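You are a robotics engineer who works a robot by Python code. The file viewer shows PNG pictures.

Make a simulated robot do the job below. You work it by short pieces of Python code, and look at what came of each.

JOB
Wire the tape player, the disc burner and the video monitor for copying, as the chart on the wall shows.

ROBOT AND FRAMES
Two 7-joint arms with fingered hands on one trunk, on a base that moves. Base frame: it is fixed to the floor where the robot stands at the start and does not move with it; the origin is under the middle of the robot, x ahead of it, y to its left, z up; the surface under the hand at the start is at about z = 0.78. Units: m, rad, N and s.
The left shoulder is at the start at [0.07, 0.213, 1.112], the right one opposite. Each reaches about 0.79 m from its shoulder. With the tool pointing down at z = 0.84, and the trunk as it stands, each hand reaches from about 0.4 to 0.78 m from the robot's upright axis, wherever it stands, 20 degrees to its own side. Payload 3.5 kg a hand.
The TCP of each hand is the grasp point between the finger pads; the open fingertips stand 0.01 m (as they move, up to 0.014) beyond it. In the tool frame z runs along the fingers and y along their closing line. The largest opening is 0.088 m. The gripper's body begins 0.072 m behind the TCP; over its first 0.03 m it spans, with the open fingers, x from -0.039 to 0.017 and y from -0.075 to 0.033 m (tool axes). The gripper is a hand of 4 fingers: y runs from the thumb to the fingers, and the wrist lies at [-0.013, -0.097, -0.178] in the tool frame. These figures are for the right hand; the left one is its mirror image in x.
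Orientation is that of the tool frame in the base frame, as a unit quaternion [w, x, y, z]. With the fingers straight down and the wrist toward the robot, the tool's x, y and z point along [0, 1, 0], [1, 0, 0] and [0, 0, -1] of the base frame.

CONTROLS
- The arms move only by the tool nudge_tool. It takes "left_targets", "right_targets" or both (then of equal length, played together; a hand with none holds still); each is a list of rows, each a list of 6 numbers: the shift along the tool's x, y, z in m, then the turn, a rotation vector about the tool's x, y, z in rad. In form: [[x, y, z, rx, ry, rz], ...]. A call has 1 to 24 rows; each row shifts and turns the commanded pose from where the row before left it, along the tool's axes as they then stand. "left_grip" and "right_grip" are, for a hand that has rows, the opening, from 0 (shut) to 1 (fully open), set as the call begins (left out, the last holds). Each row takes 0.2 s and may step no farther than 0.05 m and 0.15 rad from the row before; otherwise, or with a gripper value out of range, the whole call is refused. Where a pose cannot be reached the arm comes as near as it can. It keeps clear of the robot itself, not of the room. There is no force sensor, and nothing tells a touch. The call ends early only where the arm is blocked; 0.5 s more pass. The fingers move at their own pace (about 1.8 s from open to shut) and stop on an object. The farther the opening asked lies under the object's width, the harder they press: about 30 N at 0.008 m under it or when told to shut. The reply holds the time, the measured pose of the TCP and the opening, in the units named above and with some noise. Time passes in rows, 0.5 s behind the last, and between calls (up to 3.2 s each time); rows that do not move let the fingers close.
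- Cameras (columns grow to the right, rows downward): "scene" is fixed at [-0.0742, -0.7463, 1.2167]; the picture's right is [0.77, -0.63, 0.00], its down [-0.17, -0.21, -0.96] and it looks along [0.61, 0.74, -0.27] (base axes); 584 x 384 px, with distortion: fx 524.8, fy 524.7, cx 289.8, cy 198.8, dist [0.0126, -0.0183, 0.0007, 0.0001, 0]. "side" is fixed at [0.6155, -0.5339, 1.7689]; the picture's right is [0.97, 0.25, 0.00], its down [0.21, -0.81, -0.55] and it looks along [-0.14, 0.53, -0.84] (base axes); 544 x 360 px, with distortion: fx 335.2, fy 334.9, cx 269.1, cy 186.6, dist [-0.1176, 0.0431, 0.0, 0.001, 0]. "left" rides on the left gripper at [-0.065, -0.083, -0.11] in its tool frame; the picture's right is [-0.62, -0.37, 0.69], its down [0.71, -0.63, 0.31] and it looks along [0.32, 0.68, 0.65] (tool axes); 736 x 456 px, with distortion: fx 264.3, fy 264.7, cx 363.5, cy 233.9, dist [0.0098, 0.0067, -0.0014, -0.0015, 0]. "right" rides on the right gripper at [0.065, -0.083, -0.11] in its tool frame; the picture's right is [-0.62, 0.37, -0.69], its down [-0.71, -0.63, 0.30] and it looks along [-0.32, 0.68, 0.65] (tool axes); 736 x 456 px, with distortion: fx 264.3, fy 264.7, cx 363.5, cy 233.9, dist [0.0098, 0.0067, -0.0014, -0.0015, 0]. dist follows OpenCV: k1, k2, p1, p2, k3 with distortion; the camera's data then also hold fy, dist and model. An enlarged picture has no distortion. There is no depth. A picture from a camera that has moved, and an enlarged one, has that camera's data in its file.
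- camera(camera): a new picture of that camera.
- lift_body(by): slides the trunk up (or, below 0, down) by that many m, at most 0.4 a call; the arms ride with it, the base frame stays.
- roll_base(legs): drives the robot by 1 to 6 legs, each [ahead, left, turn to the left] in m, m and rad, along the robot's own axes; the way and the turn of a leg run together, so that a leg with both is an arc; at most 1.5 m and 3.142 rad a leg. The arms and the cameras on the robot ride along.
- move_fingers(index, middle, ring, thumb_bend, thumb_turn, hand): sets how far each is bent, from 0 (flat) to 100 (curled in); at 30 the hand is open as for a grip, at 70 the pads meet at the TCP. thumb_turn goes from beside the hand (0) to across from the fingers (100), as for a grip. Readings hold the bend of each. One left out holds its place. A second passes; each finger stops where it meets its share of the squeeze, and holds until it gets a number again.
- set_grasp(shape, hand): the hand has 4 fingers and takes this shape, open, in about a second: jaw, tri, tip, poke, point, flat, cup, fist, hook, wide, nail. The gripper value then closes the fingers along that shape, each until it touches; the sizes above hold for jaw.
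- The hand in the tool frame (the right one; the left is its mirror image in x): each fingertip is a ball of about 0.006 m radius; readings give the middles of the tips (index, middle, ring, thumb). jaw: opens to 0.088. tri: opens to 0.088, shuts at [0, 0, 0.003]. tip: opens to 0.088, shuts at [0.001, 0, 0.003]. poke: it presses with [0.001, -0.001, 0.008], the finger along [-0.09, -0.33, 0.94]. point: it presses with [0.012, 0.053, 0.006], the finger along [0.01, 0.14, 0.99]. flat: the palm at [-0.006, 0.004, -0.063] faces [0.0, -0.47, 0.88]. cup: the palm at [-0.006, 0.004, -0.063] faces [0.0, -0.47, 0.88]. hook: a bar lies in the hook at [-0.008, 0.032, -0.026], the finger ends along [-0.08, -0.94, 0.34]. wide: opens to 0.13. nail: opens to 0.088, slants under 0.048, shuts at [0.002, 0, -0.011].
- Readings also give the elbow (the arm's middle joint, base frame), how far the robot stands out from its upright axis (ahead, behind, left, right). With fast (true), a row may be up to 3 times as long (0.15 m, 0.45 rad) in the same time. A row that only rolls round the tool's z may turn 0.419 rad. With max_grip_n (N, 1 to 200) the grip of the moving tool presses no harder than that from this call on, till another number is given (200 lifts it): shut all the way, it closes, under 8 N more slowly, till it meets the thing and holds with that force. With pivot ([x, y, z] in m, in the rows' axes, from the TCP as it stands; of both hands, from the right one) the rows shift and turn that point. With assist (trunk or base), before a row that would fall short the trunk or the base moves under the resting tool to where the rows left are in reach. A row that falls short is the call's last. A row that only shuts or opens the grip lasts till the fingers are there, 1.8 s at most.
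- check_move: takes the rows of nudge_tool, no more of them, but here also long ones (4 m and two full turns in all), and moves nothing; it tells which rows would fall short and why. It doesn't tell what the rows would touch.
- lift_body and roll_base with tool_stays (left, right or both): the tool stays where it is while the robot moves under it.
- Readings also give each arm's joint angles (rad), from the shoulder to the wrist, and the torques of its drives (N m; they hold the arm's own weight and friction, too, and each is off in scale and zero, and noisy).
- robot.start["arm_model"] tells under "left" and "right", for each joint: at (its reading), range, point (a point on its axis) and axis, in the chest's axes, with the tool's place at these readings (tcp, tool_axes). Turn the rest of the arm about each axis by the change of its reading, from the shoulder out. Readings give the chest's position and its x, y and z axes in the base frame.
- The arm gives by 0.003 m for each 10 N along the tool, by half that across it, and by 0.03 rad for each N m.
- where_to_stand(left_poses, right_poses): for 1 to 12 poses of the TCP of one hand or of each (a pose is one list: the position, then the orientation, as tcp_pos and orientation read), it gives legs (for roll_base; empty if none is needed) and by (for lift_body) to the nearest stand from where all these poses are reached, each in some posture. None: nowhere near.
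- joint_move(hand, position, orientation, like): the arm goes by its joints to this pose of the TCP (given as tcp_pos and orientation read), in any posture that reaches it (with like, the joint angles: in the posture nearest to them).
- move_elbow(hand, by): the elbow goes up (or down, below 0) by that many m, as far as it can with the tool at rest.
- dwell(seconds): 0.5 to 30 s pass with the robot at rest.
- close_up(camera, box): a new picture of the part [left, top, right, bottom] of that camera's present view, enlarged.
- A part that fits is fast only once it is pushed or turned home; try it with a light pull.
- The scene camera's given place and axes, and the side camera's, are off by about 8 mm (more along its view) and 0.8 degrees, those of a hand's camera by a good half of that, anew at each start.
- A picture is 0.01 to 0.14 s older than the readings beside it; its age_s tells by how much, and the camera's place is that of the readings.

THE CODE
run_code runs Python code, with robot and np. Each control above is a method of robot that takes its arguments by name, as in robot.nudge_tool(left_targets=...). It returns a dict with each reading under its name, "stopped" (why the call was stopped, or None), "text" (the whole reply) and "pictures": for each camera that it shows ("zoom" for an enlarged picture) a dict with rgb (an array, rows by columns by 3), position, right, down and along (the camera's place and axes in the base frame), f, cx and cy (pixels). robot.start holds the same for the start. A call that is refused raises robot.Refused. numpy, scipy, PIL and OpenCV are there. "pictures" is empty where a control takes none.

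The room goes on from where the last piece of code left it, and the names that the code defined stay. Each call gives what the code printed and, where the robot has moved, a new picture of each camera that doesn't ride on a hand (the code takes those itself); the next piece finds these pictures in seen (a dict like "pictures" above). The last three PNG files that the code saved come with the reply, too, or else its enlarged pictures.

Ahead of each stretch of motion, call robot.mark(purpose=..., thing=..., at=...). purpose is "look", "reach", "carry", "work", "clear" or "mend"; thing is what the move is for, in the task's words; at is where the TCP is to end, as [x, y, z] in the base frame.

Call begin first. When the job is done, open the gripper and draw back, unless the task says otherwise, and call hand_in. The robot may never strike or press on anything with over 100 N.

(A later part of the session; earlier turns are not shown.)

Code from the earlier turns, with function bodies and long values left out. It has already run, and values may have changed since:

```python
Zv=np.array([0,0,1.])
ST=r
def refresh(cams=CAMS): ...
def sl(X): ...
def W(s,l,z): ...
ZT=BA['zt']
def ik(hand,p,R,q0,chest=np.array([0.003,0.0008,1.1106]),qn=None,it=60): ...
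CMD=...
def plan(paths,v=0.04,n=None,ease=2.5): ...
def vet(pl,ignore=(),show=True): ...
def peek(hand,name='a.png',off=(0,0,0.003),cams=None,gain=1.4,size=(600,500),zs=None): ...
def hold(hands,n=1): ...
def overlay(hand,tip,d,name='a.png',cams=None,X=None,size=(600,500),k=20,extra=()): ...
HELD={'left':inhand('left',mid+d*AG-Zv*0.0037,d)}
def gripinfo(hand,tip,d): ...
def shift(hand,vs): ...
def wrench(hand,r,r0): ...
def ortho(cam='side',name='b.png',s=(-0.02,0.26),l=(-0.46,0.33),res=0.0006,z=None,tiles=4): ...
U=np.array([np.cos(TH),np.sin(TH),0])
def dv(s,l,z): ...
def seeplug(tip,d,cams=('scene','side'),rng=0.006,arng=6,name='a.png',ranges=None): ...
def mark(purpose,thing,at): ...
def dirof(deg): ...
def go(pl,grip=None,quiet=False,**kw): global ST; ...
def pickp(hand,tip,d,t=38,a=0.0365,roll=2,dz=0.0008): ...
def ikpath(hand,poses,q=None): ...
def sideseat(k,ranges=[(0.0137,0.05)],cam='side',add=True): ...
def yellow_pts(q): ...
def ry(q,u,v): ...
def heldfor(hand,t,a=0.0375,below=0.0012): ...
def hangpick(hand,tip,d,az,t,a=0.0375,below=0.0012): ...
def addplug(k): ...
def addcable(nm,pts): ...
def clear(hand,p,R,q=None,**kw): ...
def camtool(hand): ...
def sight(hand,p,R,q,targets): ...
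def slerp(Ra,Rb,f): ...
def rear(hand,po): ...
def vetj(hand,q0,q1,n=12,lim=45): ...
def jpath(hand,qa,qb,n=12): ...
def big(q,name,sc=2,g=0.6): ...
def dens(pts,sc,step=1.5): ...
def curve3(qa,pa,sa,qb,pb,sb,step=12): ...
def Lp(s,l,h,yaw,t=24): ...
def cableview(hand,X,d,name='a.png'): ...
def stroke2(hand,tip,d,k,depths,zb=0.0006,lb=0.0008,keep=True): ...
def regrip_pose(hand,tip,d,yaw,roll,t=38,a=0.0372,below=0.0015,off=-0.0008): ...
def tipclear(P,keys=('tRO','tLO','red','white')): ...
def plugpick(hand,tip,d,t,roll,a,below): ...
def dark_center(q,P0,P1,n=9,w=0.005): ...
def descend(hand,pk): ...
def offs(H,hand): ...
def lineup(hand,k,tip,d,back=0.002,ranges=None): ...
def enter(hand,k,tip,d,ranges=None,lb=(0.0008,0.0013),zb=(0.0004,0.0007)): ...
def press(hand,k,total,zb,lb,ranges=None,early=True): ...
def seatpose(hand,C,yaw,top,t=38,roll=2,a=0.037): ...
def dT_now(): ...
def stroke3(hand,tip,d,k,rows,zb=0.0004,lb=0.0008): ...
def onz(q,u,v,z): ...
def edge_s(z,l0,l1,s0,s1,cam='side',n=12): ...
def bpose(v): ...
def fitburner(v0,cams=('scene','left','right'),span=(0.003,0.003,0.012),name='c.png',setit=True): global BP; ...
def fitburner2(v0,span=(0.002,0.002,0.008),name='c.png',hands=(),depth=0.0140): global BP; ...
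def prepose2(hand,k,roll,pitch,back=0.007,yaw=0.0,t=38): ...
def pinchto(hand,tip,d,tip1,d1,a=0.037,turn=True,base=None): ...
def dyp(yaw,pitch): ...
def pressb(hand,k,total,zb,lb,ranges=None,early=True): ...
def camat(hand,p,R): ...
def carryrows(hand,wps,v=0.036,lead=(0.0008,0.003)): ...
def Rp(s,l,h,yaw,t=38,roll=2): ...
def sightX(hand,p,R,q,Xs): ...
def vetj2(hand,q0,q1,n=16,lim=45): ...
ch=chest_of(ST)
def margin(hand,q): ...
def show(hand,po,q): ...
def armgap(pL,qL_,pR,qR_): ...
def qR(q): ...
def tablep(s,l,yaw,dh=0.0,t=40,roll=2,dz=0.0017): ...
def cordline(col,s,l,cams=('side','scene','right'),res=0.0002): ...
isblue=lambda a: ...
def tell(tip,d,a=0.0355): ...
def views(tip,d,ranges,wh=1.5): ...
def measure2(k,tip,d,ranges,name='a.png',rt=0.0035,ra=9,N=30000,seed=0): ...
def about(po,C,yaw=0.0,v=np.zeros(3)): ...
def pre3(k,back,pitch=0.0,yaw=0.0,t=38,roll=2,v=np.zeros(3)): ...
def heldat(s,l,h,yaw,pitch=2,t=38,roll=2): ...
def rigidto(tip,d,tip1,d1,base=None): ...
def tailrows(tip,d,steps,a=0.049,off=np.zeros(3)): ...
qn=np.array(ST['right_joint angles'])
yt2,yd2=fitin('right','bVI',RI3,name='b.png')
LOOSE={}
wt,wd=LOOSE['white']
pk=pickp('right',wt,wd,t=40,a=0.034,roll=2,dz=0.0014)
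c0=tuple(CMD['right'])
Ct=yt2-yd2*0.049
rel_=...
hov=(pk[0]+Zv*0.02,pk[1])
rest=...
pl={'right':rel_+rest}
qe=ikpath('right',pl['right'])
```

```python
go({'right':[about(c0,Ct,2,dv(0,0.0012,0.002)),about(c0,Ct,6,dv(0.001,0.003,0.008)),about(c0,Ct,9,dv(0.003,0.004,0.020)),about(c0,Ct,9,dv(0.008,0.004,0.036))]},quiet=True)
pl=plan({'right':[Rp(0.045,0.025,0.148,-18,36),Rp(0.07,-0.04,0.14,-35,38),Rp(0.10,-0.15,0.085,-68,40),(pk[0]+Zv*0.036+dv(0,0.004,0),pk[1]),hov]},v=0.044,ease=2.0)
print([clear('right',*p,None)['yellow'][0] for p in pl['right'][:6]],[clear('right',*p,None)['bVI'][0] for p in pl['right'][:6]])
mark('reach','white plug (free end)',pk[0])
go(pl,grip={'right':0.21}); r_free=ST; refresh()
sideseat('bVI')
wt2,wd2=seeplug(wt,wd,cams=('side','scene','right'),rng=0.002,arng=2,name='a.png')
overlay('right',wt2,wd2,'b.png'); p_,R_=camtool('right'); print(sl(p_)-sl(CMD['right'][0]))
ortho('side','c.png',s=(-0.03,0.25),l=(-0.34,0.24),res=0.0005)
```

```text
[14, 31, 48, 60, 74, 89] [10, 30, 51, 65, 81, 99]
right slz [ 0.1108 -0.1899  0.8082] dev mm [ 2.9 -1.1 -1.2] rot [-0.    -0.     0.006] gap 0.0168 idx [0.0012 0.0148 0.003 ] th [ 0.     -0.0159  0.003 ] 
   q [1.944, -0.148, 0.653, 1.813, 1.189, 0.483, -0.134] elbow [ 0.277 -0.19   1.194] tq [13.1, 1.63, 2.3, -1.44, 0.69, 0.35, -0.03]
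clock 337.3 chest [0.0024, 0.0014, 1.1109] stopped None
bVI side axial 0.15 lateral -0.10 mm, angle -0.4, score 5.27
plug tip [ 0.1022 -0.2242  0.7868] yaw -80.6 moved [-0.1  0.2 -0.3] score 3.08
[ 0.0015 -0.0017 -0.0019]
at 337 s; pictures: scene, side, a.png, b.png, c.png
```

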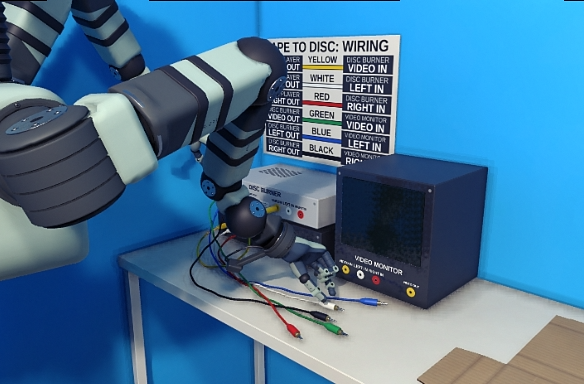

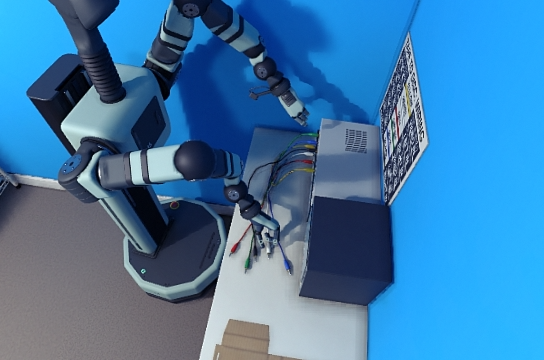

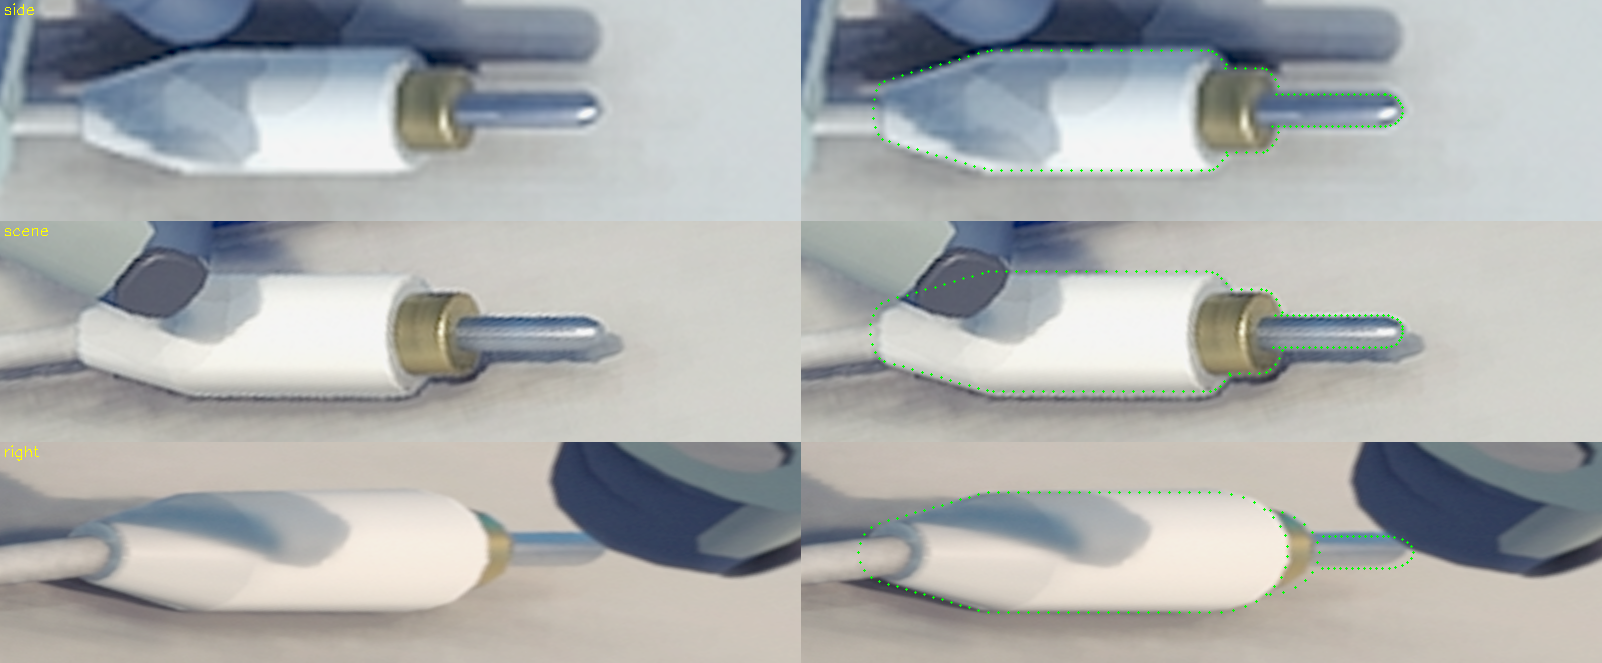

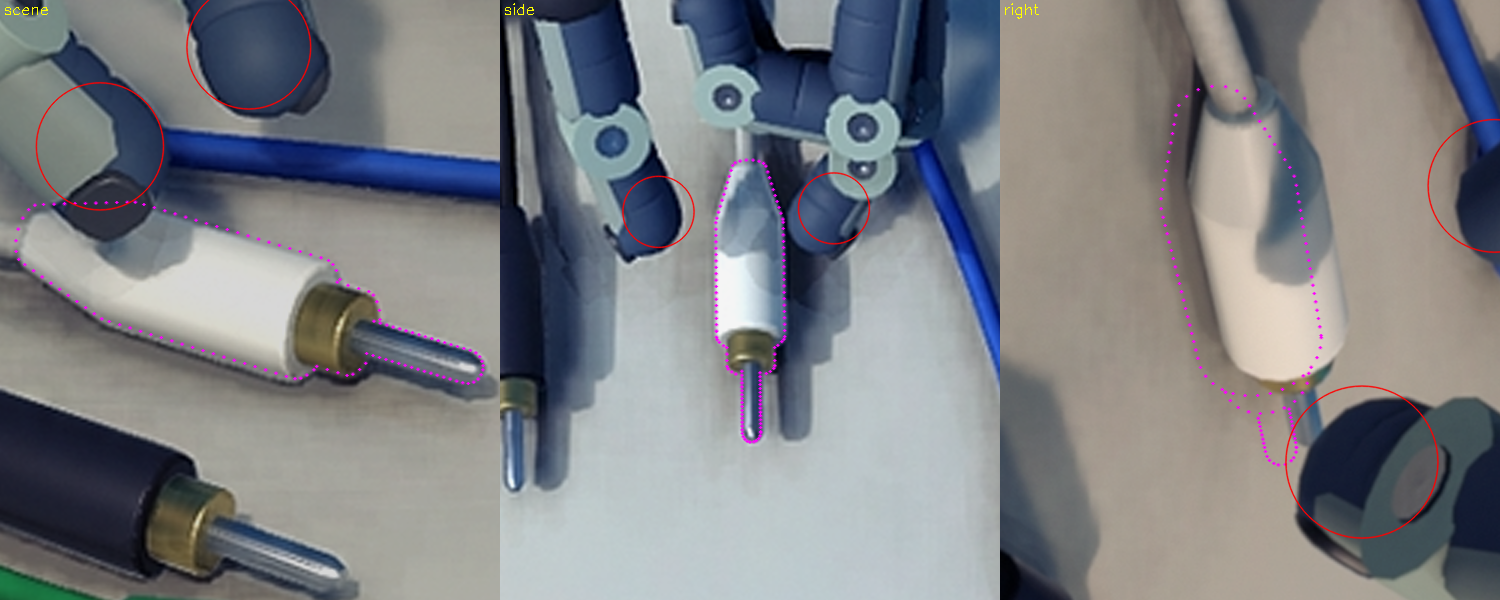

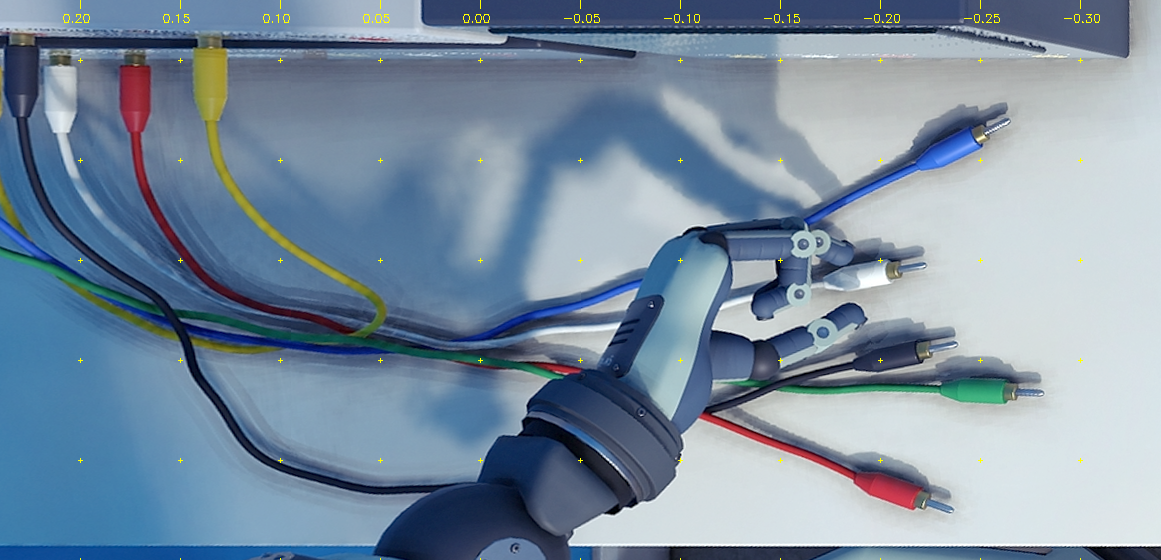

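```python
pk=(pk[0]+dv(-0.0017,0.0006,0.0002),pk[1])
go(descend('right',pk),quiet=True)
go(hold(['right'],1),grip={'right':0.0},max_grip_n=6)
print(wrench('right',ST,r_free))
refresh()
RT={'side':[(0,0.026)],'scene':[(0,0.026)],'right':[(0.039,0.052)]}
wt2,wd2=seeplug(wt,wd,cams=('side','scene','right'),rng=0.003,arng=6,name='a.png',ranges=RT)
overlay('right',wt2,wd2,'b.png'); H=gripinfo('right',wt2,wd2); print(offs(H,'right')); p_,R_=camtool('right'); print(sl(p_)-sl(CMD['right'][0]))
```

```text
right slz [ 0.1063 -0.1879  0.7906] dev mm [0.1 0.3 1. ] rot [-0.003  0.002 -0.002] gap 0.0082 idx [0.0005 0.0094 0.0043] th [-0.0001 -0.0099  0.0022] 
   q [1.888, -0.169, 0.627, 1.752, 1.173, 0.494, -0.14] elbow [ 0.273 -0.182  1.181] tq [12.74, 1.16, 2.13, -1.41, 0.75, 0.27, -0.07]
clock 339.9 chest [0.0025, 0.0015, 1.1109] stopped None
[-0.4  0.3  0. ]
plug tip [ 0.101  -0.2239  0.7868] yaw -80.0 moved [-0.2  1.2  0.3] score 3.45
in hand [-25.7758   0.2335  24.31  ] [-0.765  0.008  0.644]
   index a 32.9 up -1.6 lat 9.4 r 9.6
   thumb a 34.0 up 0.4 lat -9.9 r 9.9
1.9975347734661093
[ 0.0008 -0.0009 -0.0009]
at 340 s; pictures: scene, side, a.png, b.png
```

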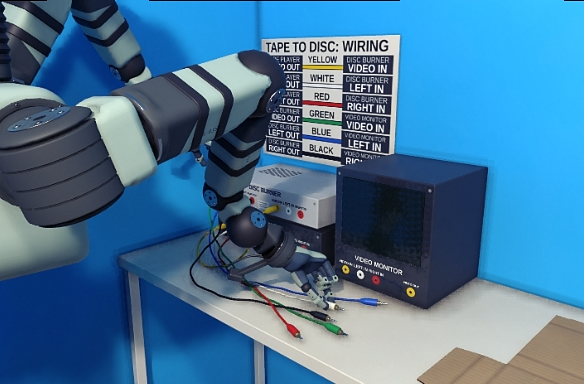

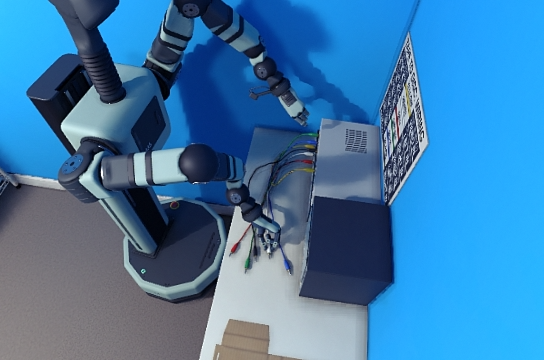

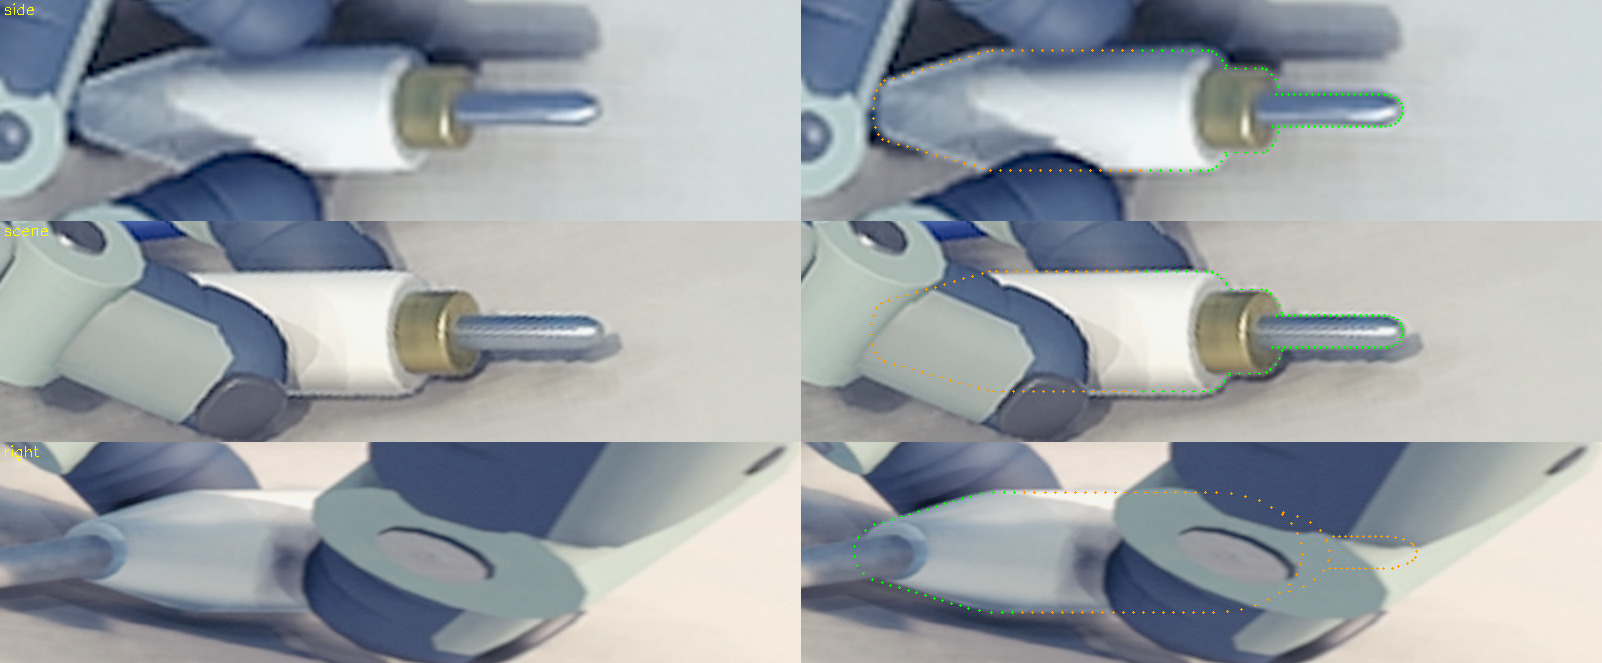

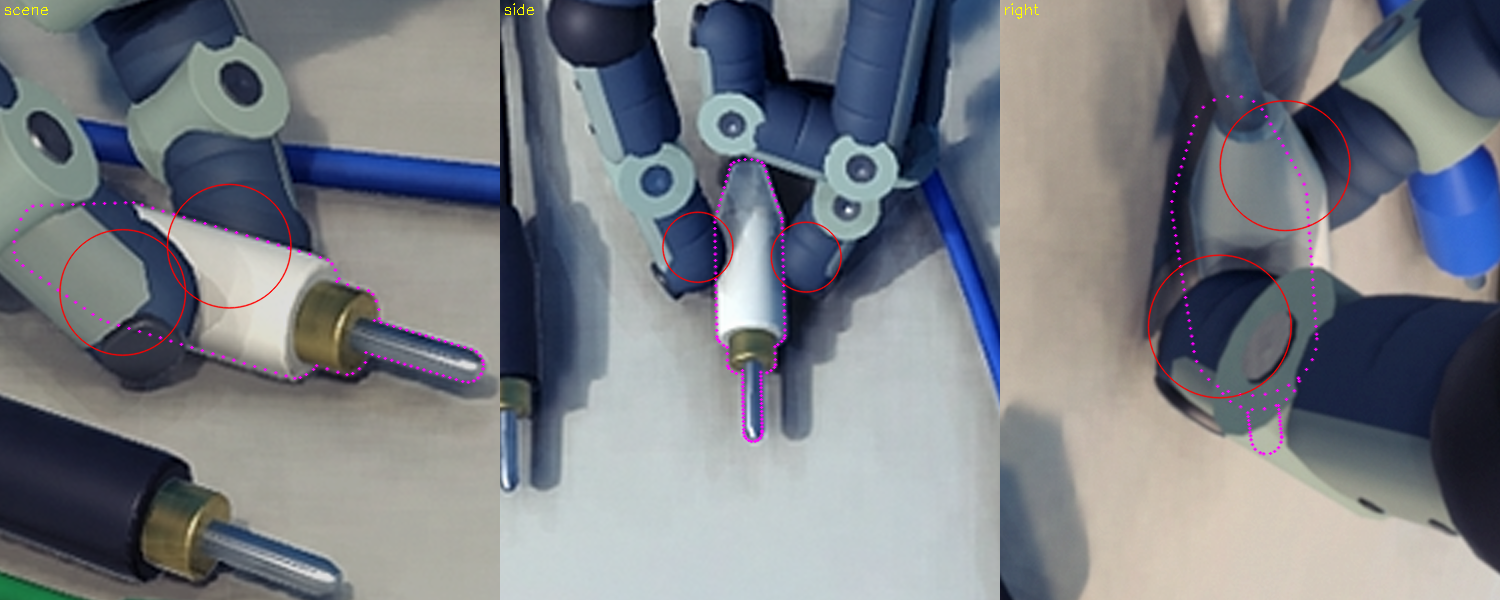

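```python
HELD['right']=H; c0=tuple(CMD['right'])
go(shift('right',[-Zv*0.0015,-Zv*0.003]),grip={'right':0.0},max_grip_n=3.2,quiet=True); print(wrench('right',ST,r_free))
refresh(['right','scene','side']); wt2,wd2=seeplug(wt2,wd2,cams=('side','scene','right'),rng=0.002,arng=3,name='a.png',ranges=RT)
bt,bd=LOOSE['black']; Cb=bt-bd*0.0345; C=wt2-wd2*0.0335; sh=(Cb-C)*[1,1,0]; print(sh)
pl={'right':[about(c0,C,4*f,sh*f+Zv*z) for f,z in ((0,-0.0015),(0,0.003),(0.03,0.010),(0.2,0.0155),(0.55,0.017),(0.88,0.0165),(1,0.016))]}
mark('carry','white plug, onto the black plug to deepen the grip',pl['right'][-1][0])
go(pl,grip={'right':0.0},max_grip_n=5.5); r_free=ST; refresh()
p_,R_=camtool('right'); RRF2={'side':[(0,0.026)],'scene':[(0,0.026)],'right':[(0.039,0.0505)]}
wt2,wd2=measure2(None,p_+R_@H[0],R_@H[1],RRF2,name='b.png',N=14000,rt=0.003,ra=8)
H=gripinfo('right',wt2,wd2); print(offs(H,'right'),'black',sl(Cb)); overlay('right',bt,bd,'c.png')
```

```text
[1.2 0.2 6.4]
plug tip [ 0.1005 -0.224   0.7868] yaw -79.3 moved [0.2 0.1 0.7] score 3.48
[-0.0399 -0.0191  0.    ]
right slz [ 0.1483 -0.2039  0.8068] dev mm [ 0.2 -1.2  1.2] rot [-0.001  0.005  0.001] gap 0.0065 idx [0.001  0.0105 0.004 ] th [ 0.0008 -0.01    0.003 ] 
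   q [1.965, -0.119, 0.637, 2.023, 1.229, 0.599, -0.016] elbow [ 0.277 -0.199  1.201] tq [12.77, 1.47, 1.86, -1.02, 0.88, 0.22, 0.02]
clock 342.3 chest [0.0025, 0.0011, 1.1106] stopped None
fit [('side', 212, 220, 0.15), ('scene', 223, 225, 0.07), ('right', 62, 69, 0.05)] sd [0.03 0.04 0.03 0.05 0.04]
tip [ 0.1409 -0.2392  0.0212] yaw -77.4 pitch -1.4 pinch [ 0.1486 -0.2046  0.0221]
in hand [-24.6207  -1.2915  25.1842] [-0.7493 -0.0214  0.6618]
   index a 33.5 up -1.1 lat 11.1 r 11.1
   thumb a 33.5 up -0.2 lat -9.4 r 9.4
2.576387745461813 black [ 0.1485 -0.2057  0.7868]
at 343 s; pictures: scene, side, a.png, b.png, c.png
```

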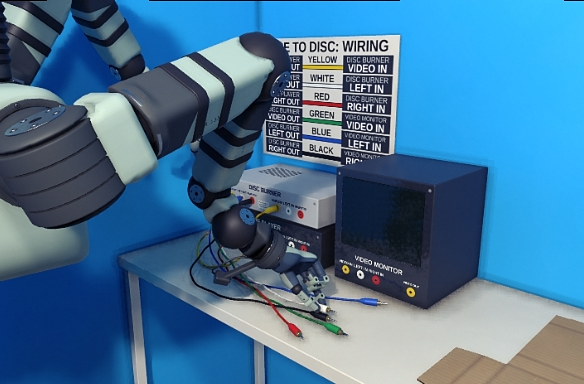

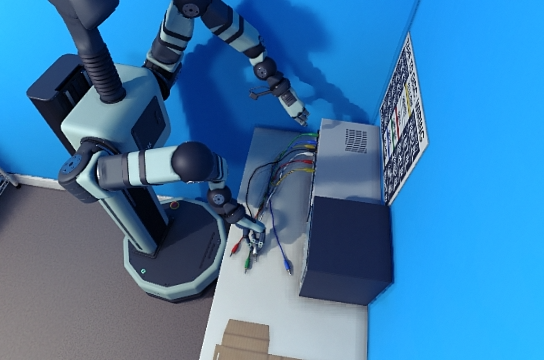

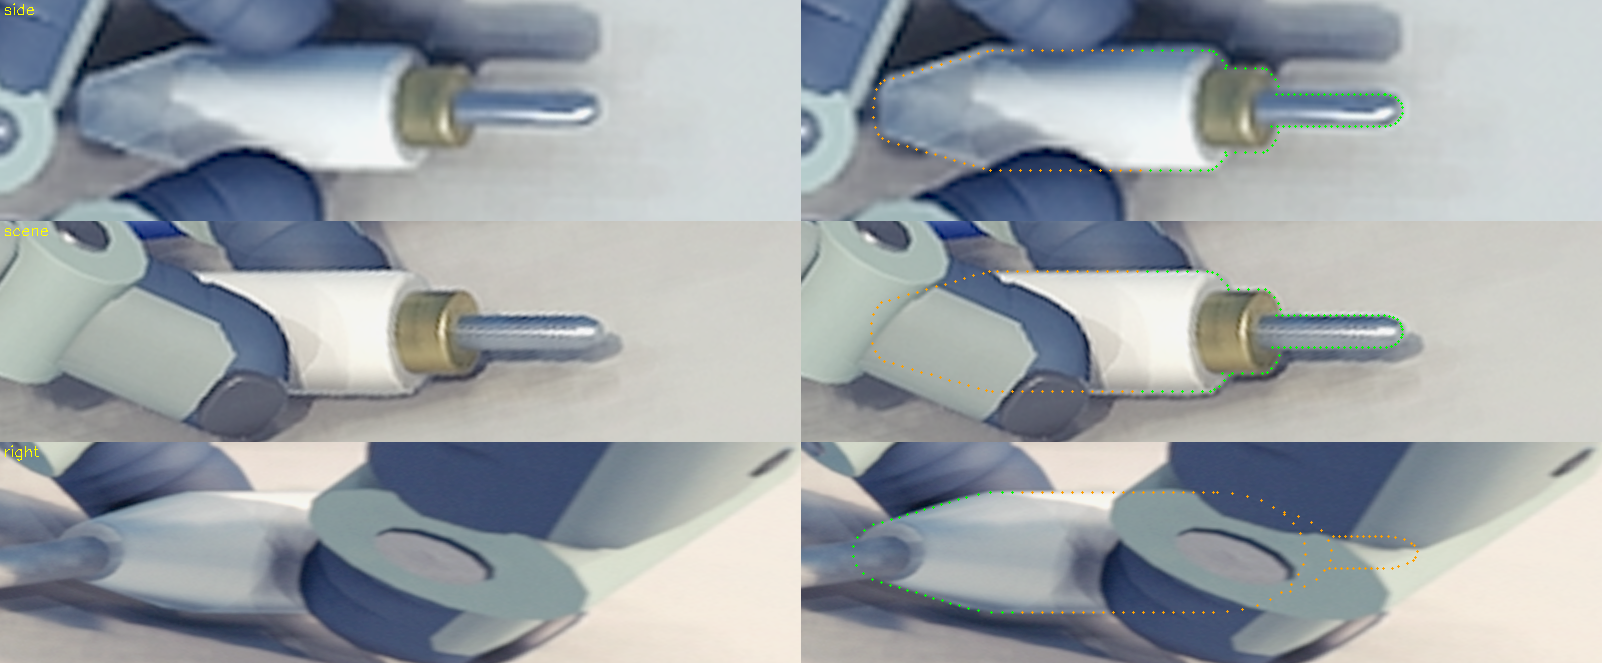

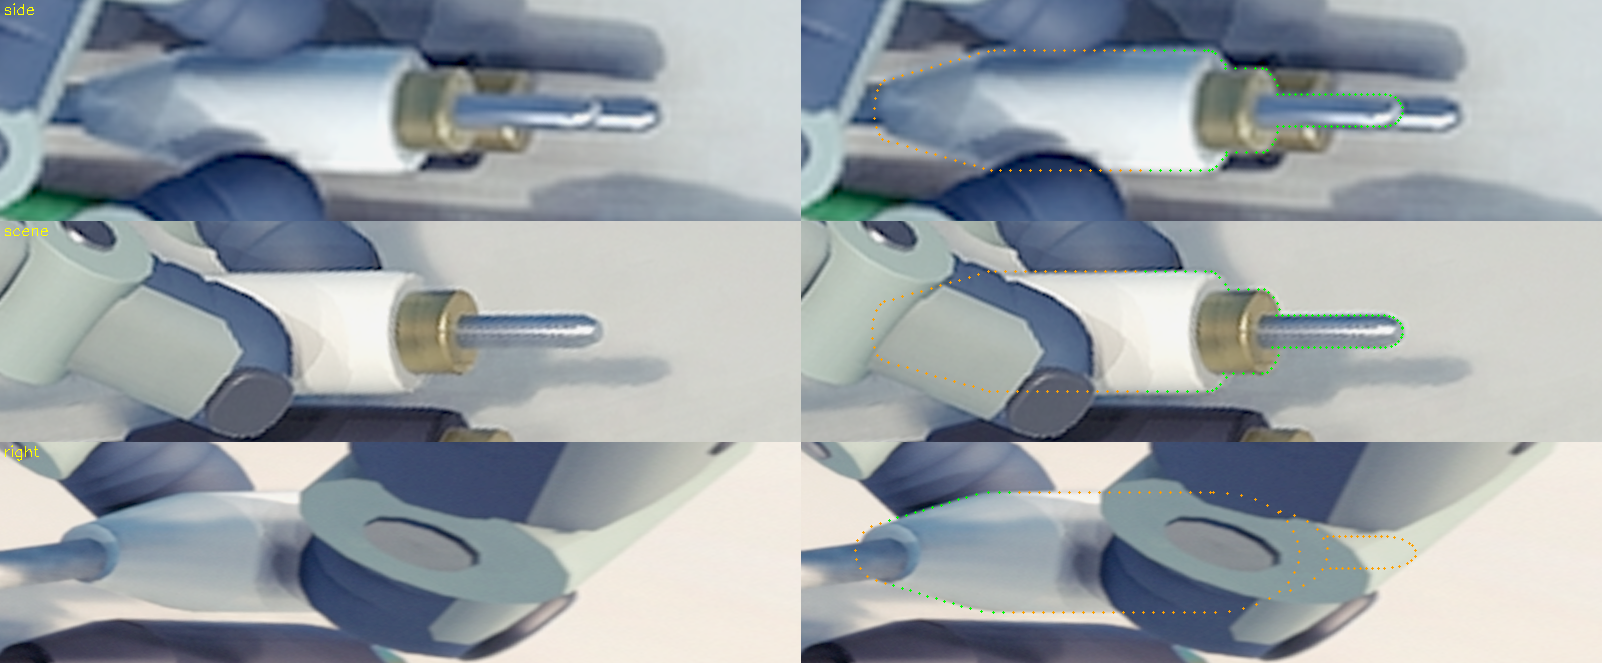

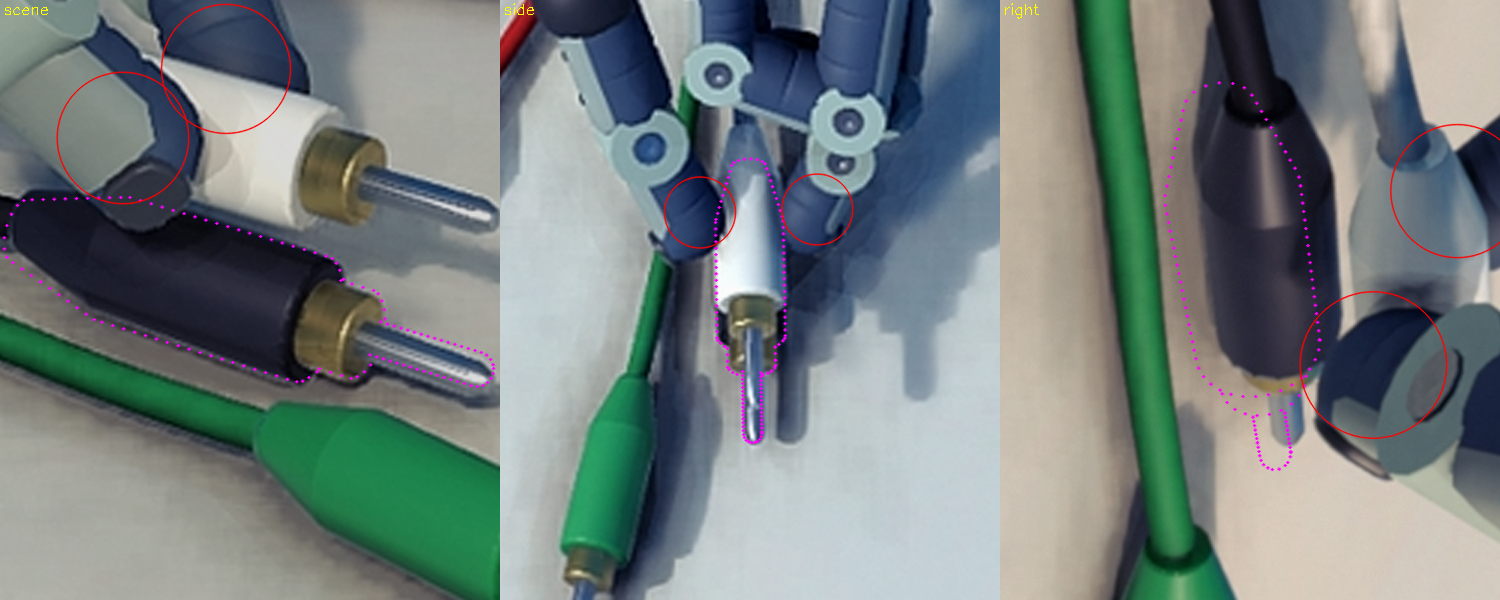

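```python
go(shift('right',[-Zv*0.002,-Zv*0.005,-Zv*0.0077,-Zv*0.009]),grip={'right':0.0},max_grip_n=3.2); print(wrench('right',ST,r_free))
refresh()
wt2,wd2=measure2(None,wt2-Zv*0.004,wd2,RRF2,name='b.png',N=14000,rt=0.003,ra=8)
H=gripinfo('right',wt2,wd2); print(offs(H,'right')); overlay('right',bt,bd,'c.png')
```

```text
right slz [ 0.148  -0.2021  0.7978] dev mm [-0.2  0.7  1.2] rot [-0.001  0.005  0.001] gap 0.0069 idx [0.001  0.0105 0.004 ] th [-0.0002 -0.0107  0.002 ] 
   q [1.936, -0.133, 0.625, 1.998, 1.225, 0.609, -0.01] elbow [ 0.275 -0.195  1.194] tq [11.49, 0.41, 2.23, -1.11, 0.85, 0.21, 0.02]
clock 344.6 chest [0.0026, 0.0012, 1.1106] stopped None
[-0.5 -0.5 -0.2]
fit [('side', 208, 221, 0.27), ('scene', 218, 225, 0.08), ('right', 69, 70, 0.05)] sd [0.03 0.05 0.03 0.06 0.04]
tip [ 0.1407 -0.2378  0.0169] yaw -77.5 pitch -1.9 pinch [ 0.1484 -0.2031  0.018 ]
in hand [-28.3445  -0.4595  21.3903] [-0.7438 -0.0215  0.6681]
   index a 33.7 up -6.7 lat 10.2 r 12.2
   thumb a 33.7 up -4.4 lat -11.0 r 11.8
-3.027256284632428
at 345 s; pictures: scene, side, b.png, c.png
```

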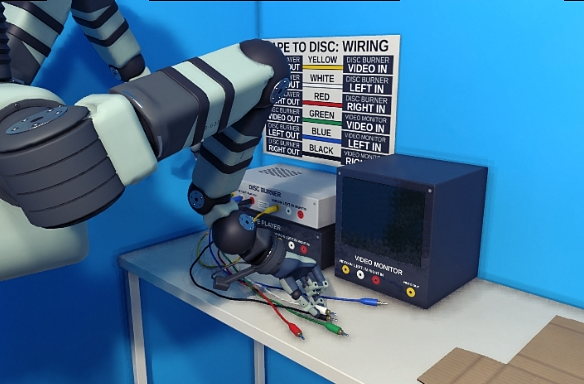

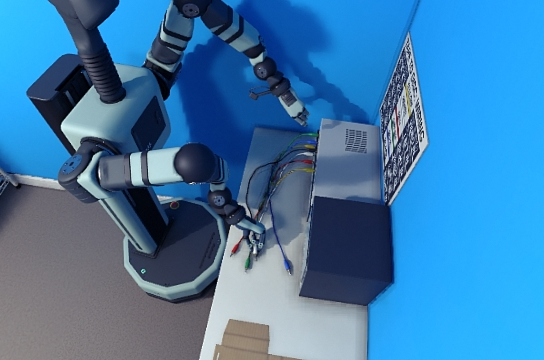

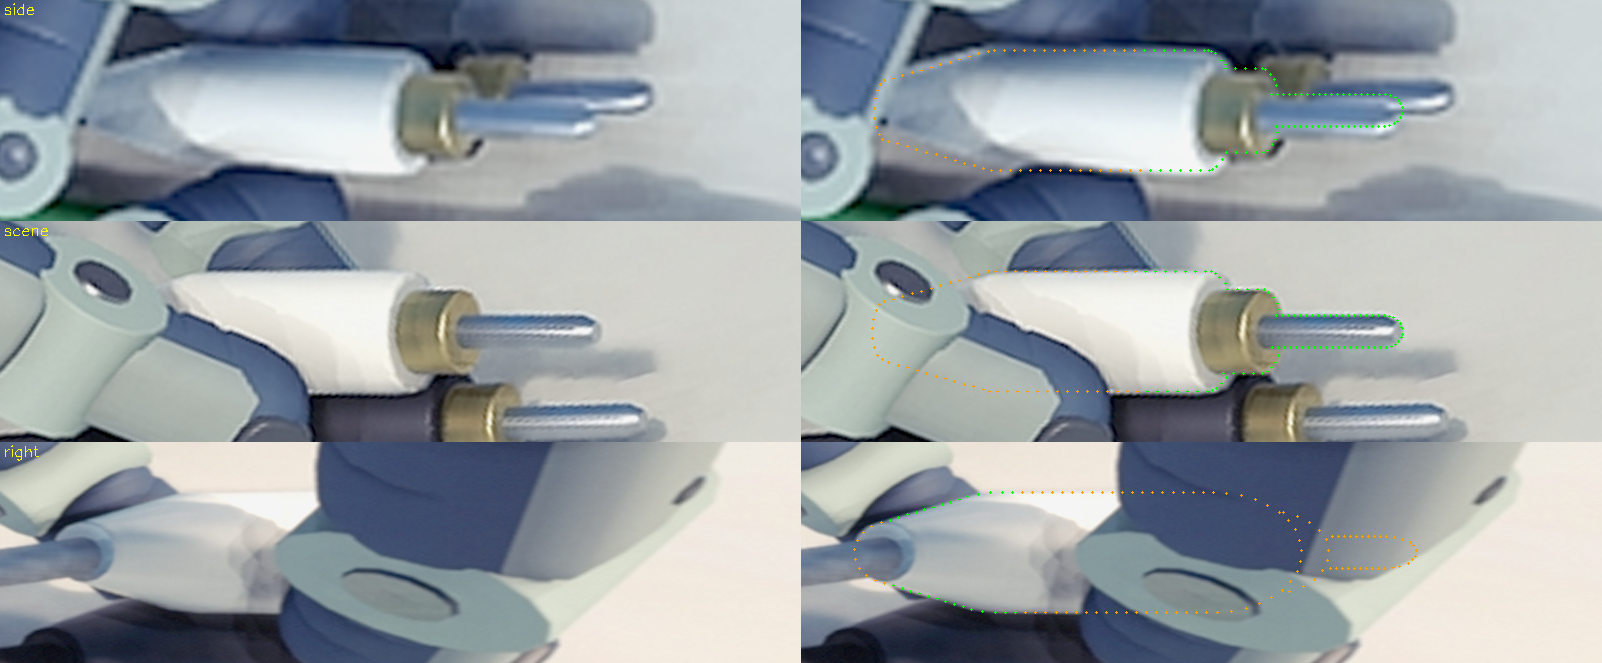

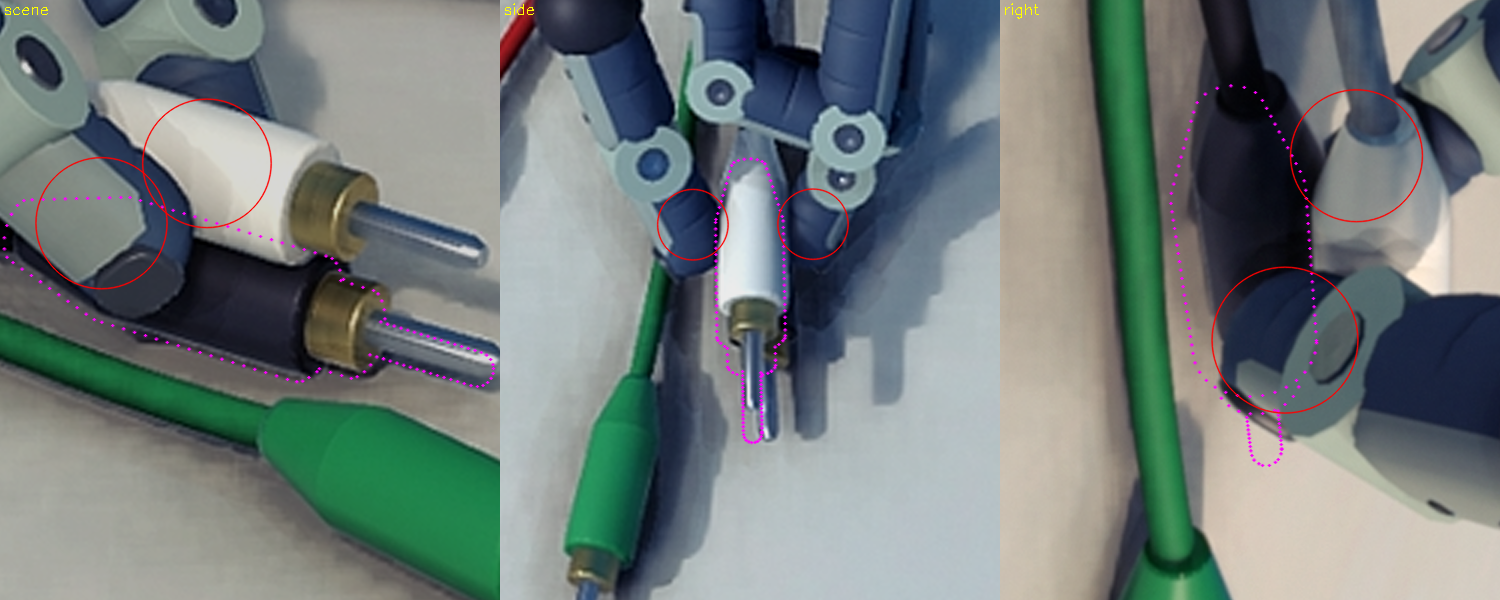

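```python
go(shift('right',[Zv*0.0012,Zv*0.0022])); refresh()
wt2,wd2=measure2(None,wt2,wd2,RRF2,name='b.png',N=8000,rt=0.002,ra=5)
H=gripinfo('right',wt2,wd2); print(offs(H,'right'))
```

```text
right slz [ 0.149  -0.2029  0.7999] dev mm [ 0.8 -0.1  1.1] rot [-0.001  0.005  0.001] gap 0.0069 idx [0.001  0.0105 0.004 ] th [ 0.0011 -0.0102  0.0023] 
   q [1.943, -0.131, 0.627, 2.004, 1.227, 0.606, -0.009] elbow [ 0.277 -0.195  1.193] tq [12.54, 0.23, 2.18, -0.85, 0.92, 0.18, 0.04]
clock 346.1 chest [0.0024, 0.0012, 1.1106] stopped None
fit [('side', 207, 221, 0.32), ('scene', 223, 225, 0.1), ('right', 70, 70, 0.05)] sd [0.03 0.04 0.03 0.05 0.03]
tip [ 0.1407 -0.2377  0.019 ] yaw -77.5 pitch -1.8 pinch [ 0.1483 -0.203   0.0201]
in hand [-28.0552  -0.72    21.1866] [-0.7441 -0.0224  0.6677]
   index a 33.3 up -6.6 lat 10.5 r 12.4
   thumb a 34.1 up -5.4 lat -10.2 r 11.6
-2.9685411871513967
at 346 s; pictures: scene, side, b.png
```

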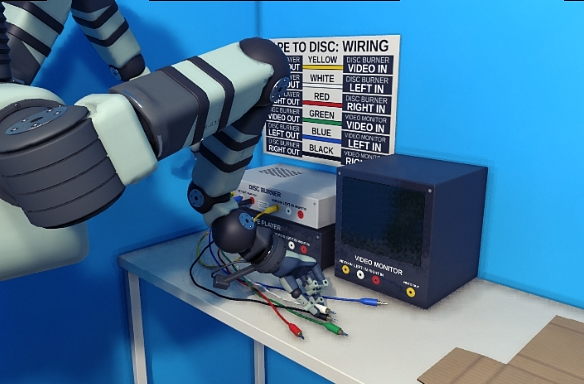

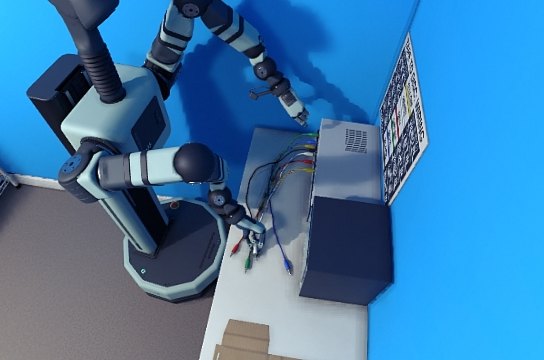

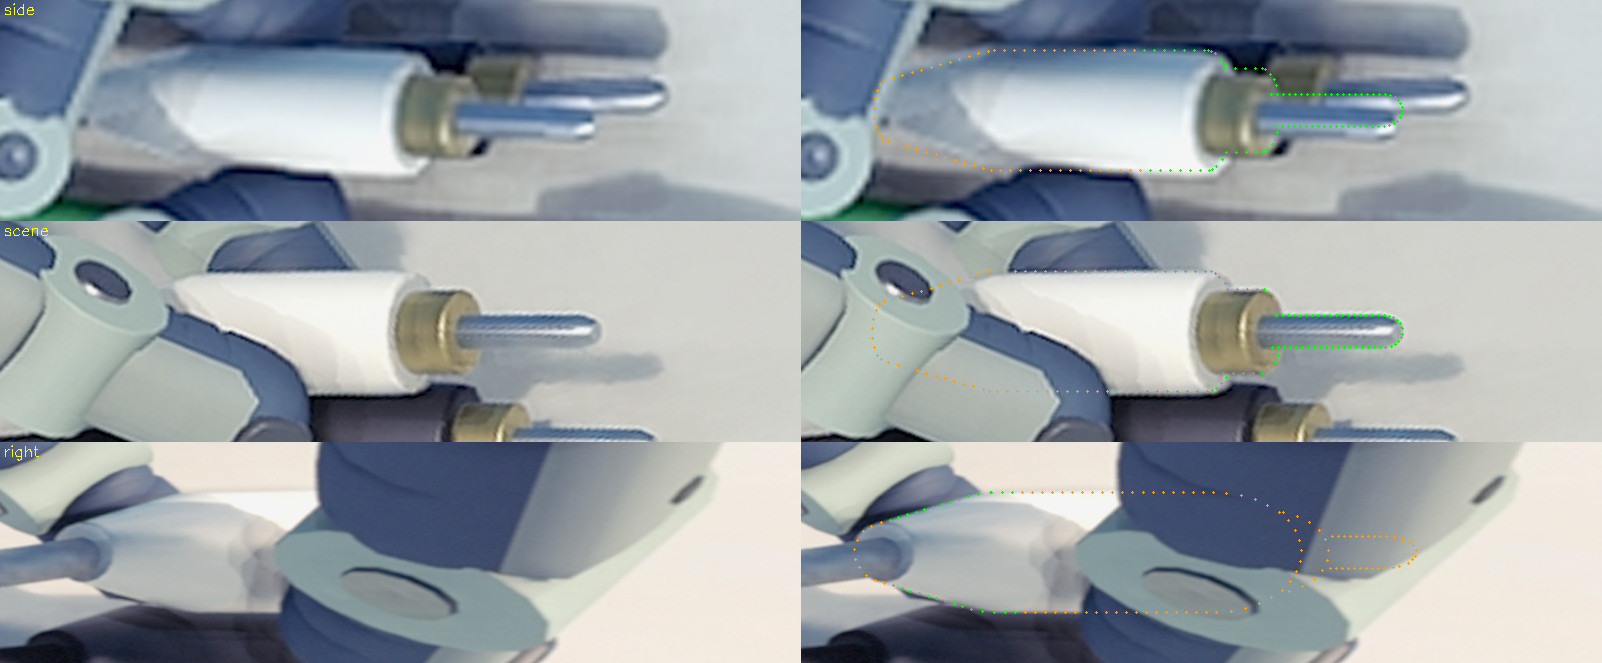

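```python
go(shift('right',[dv(-0.0006,0,-0.0002)]),grip={'right':0.145},quiet=True); print(ST['right_finger_gap'],ST['right_fingertips'],ST['clock'])
refresh()
wt2,wd2=measure2(None,wt2-Zv*0.002,wd2,RRF2,name='b.png',N=8000,rt=0.002,ra=6)
H=gripinfo('right',wt2,wd2); print(offs(H,'right'))
```

```text
0.012 [[0.0014, 0.0128, 0.0044], [-0.007, -0.0032, -0.0426], [-0.0209, -0.0051, -0.0489], [-0.0004, -0.0135, 0.0032]] 347.5
fit [('side', 169, 217, 0.23), ('scene', 137, 225, 0.2), ('right', 46, 68, 0.21)] sd [0.04 0.08 0.07 0.11 0.07]
tip [ 0.1428 -0.2369  0.0105] yaw -84.8 pitch -10.4 pinch [ 0.146  -0.2021  0.0169]
in hand [-21.7019  -2.1636  26.4439] [-0.626  -0.1398  0.7672]
   index a 33.5 up -4.0 lat 10.4 r 11.1
   thumb a 29.6 up -1.8 lat -15.6 r 15.7
-0.09530693225723308
at 349 s; pictures: scene, side, b.png
```

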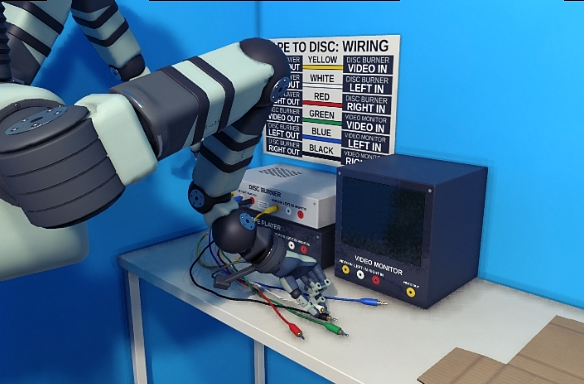

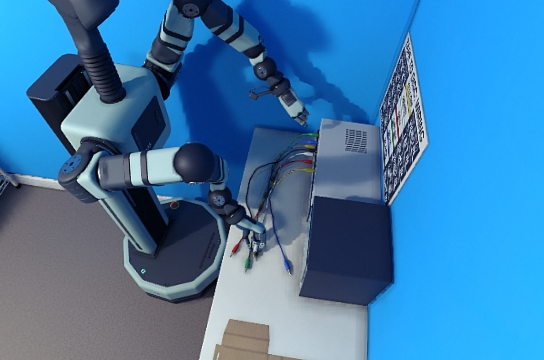

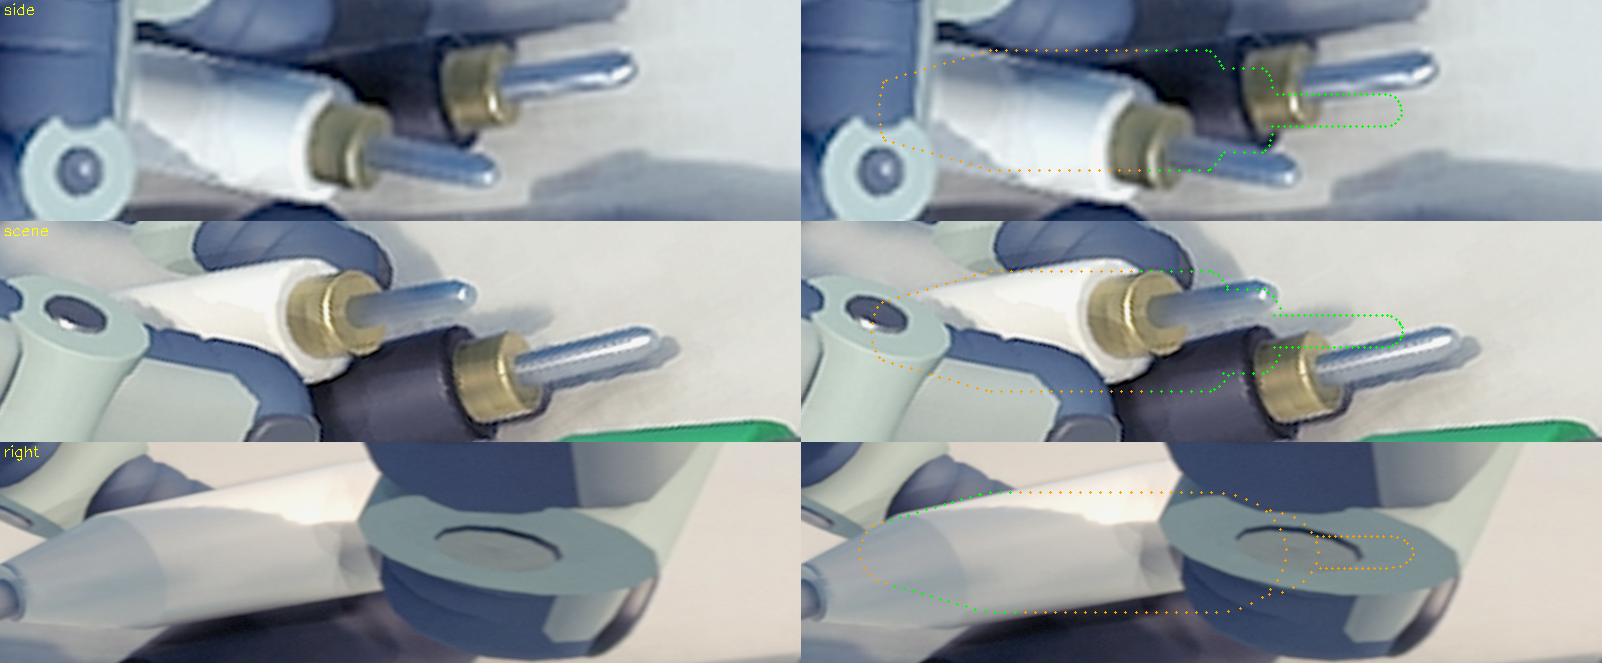

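```python
dd=dyp(-92,0); wt2,wd2=measure2(None,W(0.150,-0.227,ZT+0.0175),dd,{'side':[(0,0.034)],'scene':[(0,0.022)],'right':[(0.028,0.0505)]},name='b.png',N=25000,rt=0.004,ra=9)
H=gripinfo('right',wt2,wd2); print(offs(H,'right'))
bt,bd=seeplug(W(0.139,-0.239,ZT+0.006),dirof(-76),cams=('side','scene'),rng=0.003,arng=6,name='a.png',ranges={'side':[(0,0.02)],'scene':[(0,0.03)]})
overlay('right',wt2,wd2,'c.png')
```

```text
fit [('side', 266, 267, 0.16), ('scene', 205, 206, 0.12), ('right', 112, 119, 0.1)] sd [0.03 0.04 0.03 0.05 0.04]
tip [ 0.1493 -0.2309  0.0211] yaw -94.1 pitch 6.1 pinch [ 0.1468 -0.1957  0.0173]
in hand [-22.7413  -7.5433  13.7924] [-0.7847 -0.3105  0.5365]
   index a 30.3 up -5.9 lat 11.5 r 12.9
   thumb a 21.4 up -3.9 lat -13.2 r 13.8
-1.3767696701668057
plug tip [ 0.1384 -0.2386  0.7868] yaw -76.3 moved [-0.2  0.8 -0.3] score 3.86
at 349 s; pictures: b.png, a.png, c.png
```

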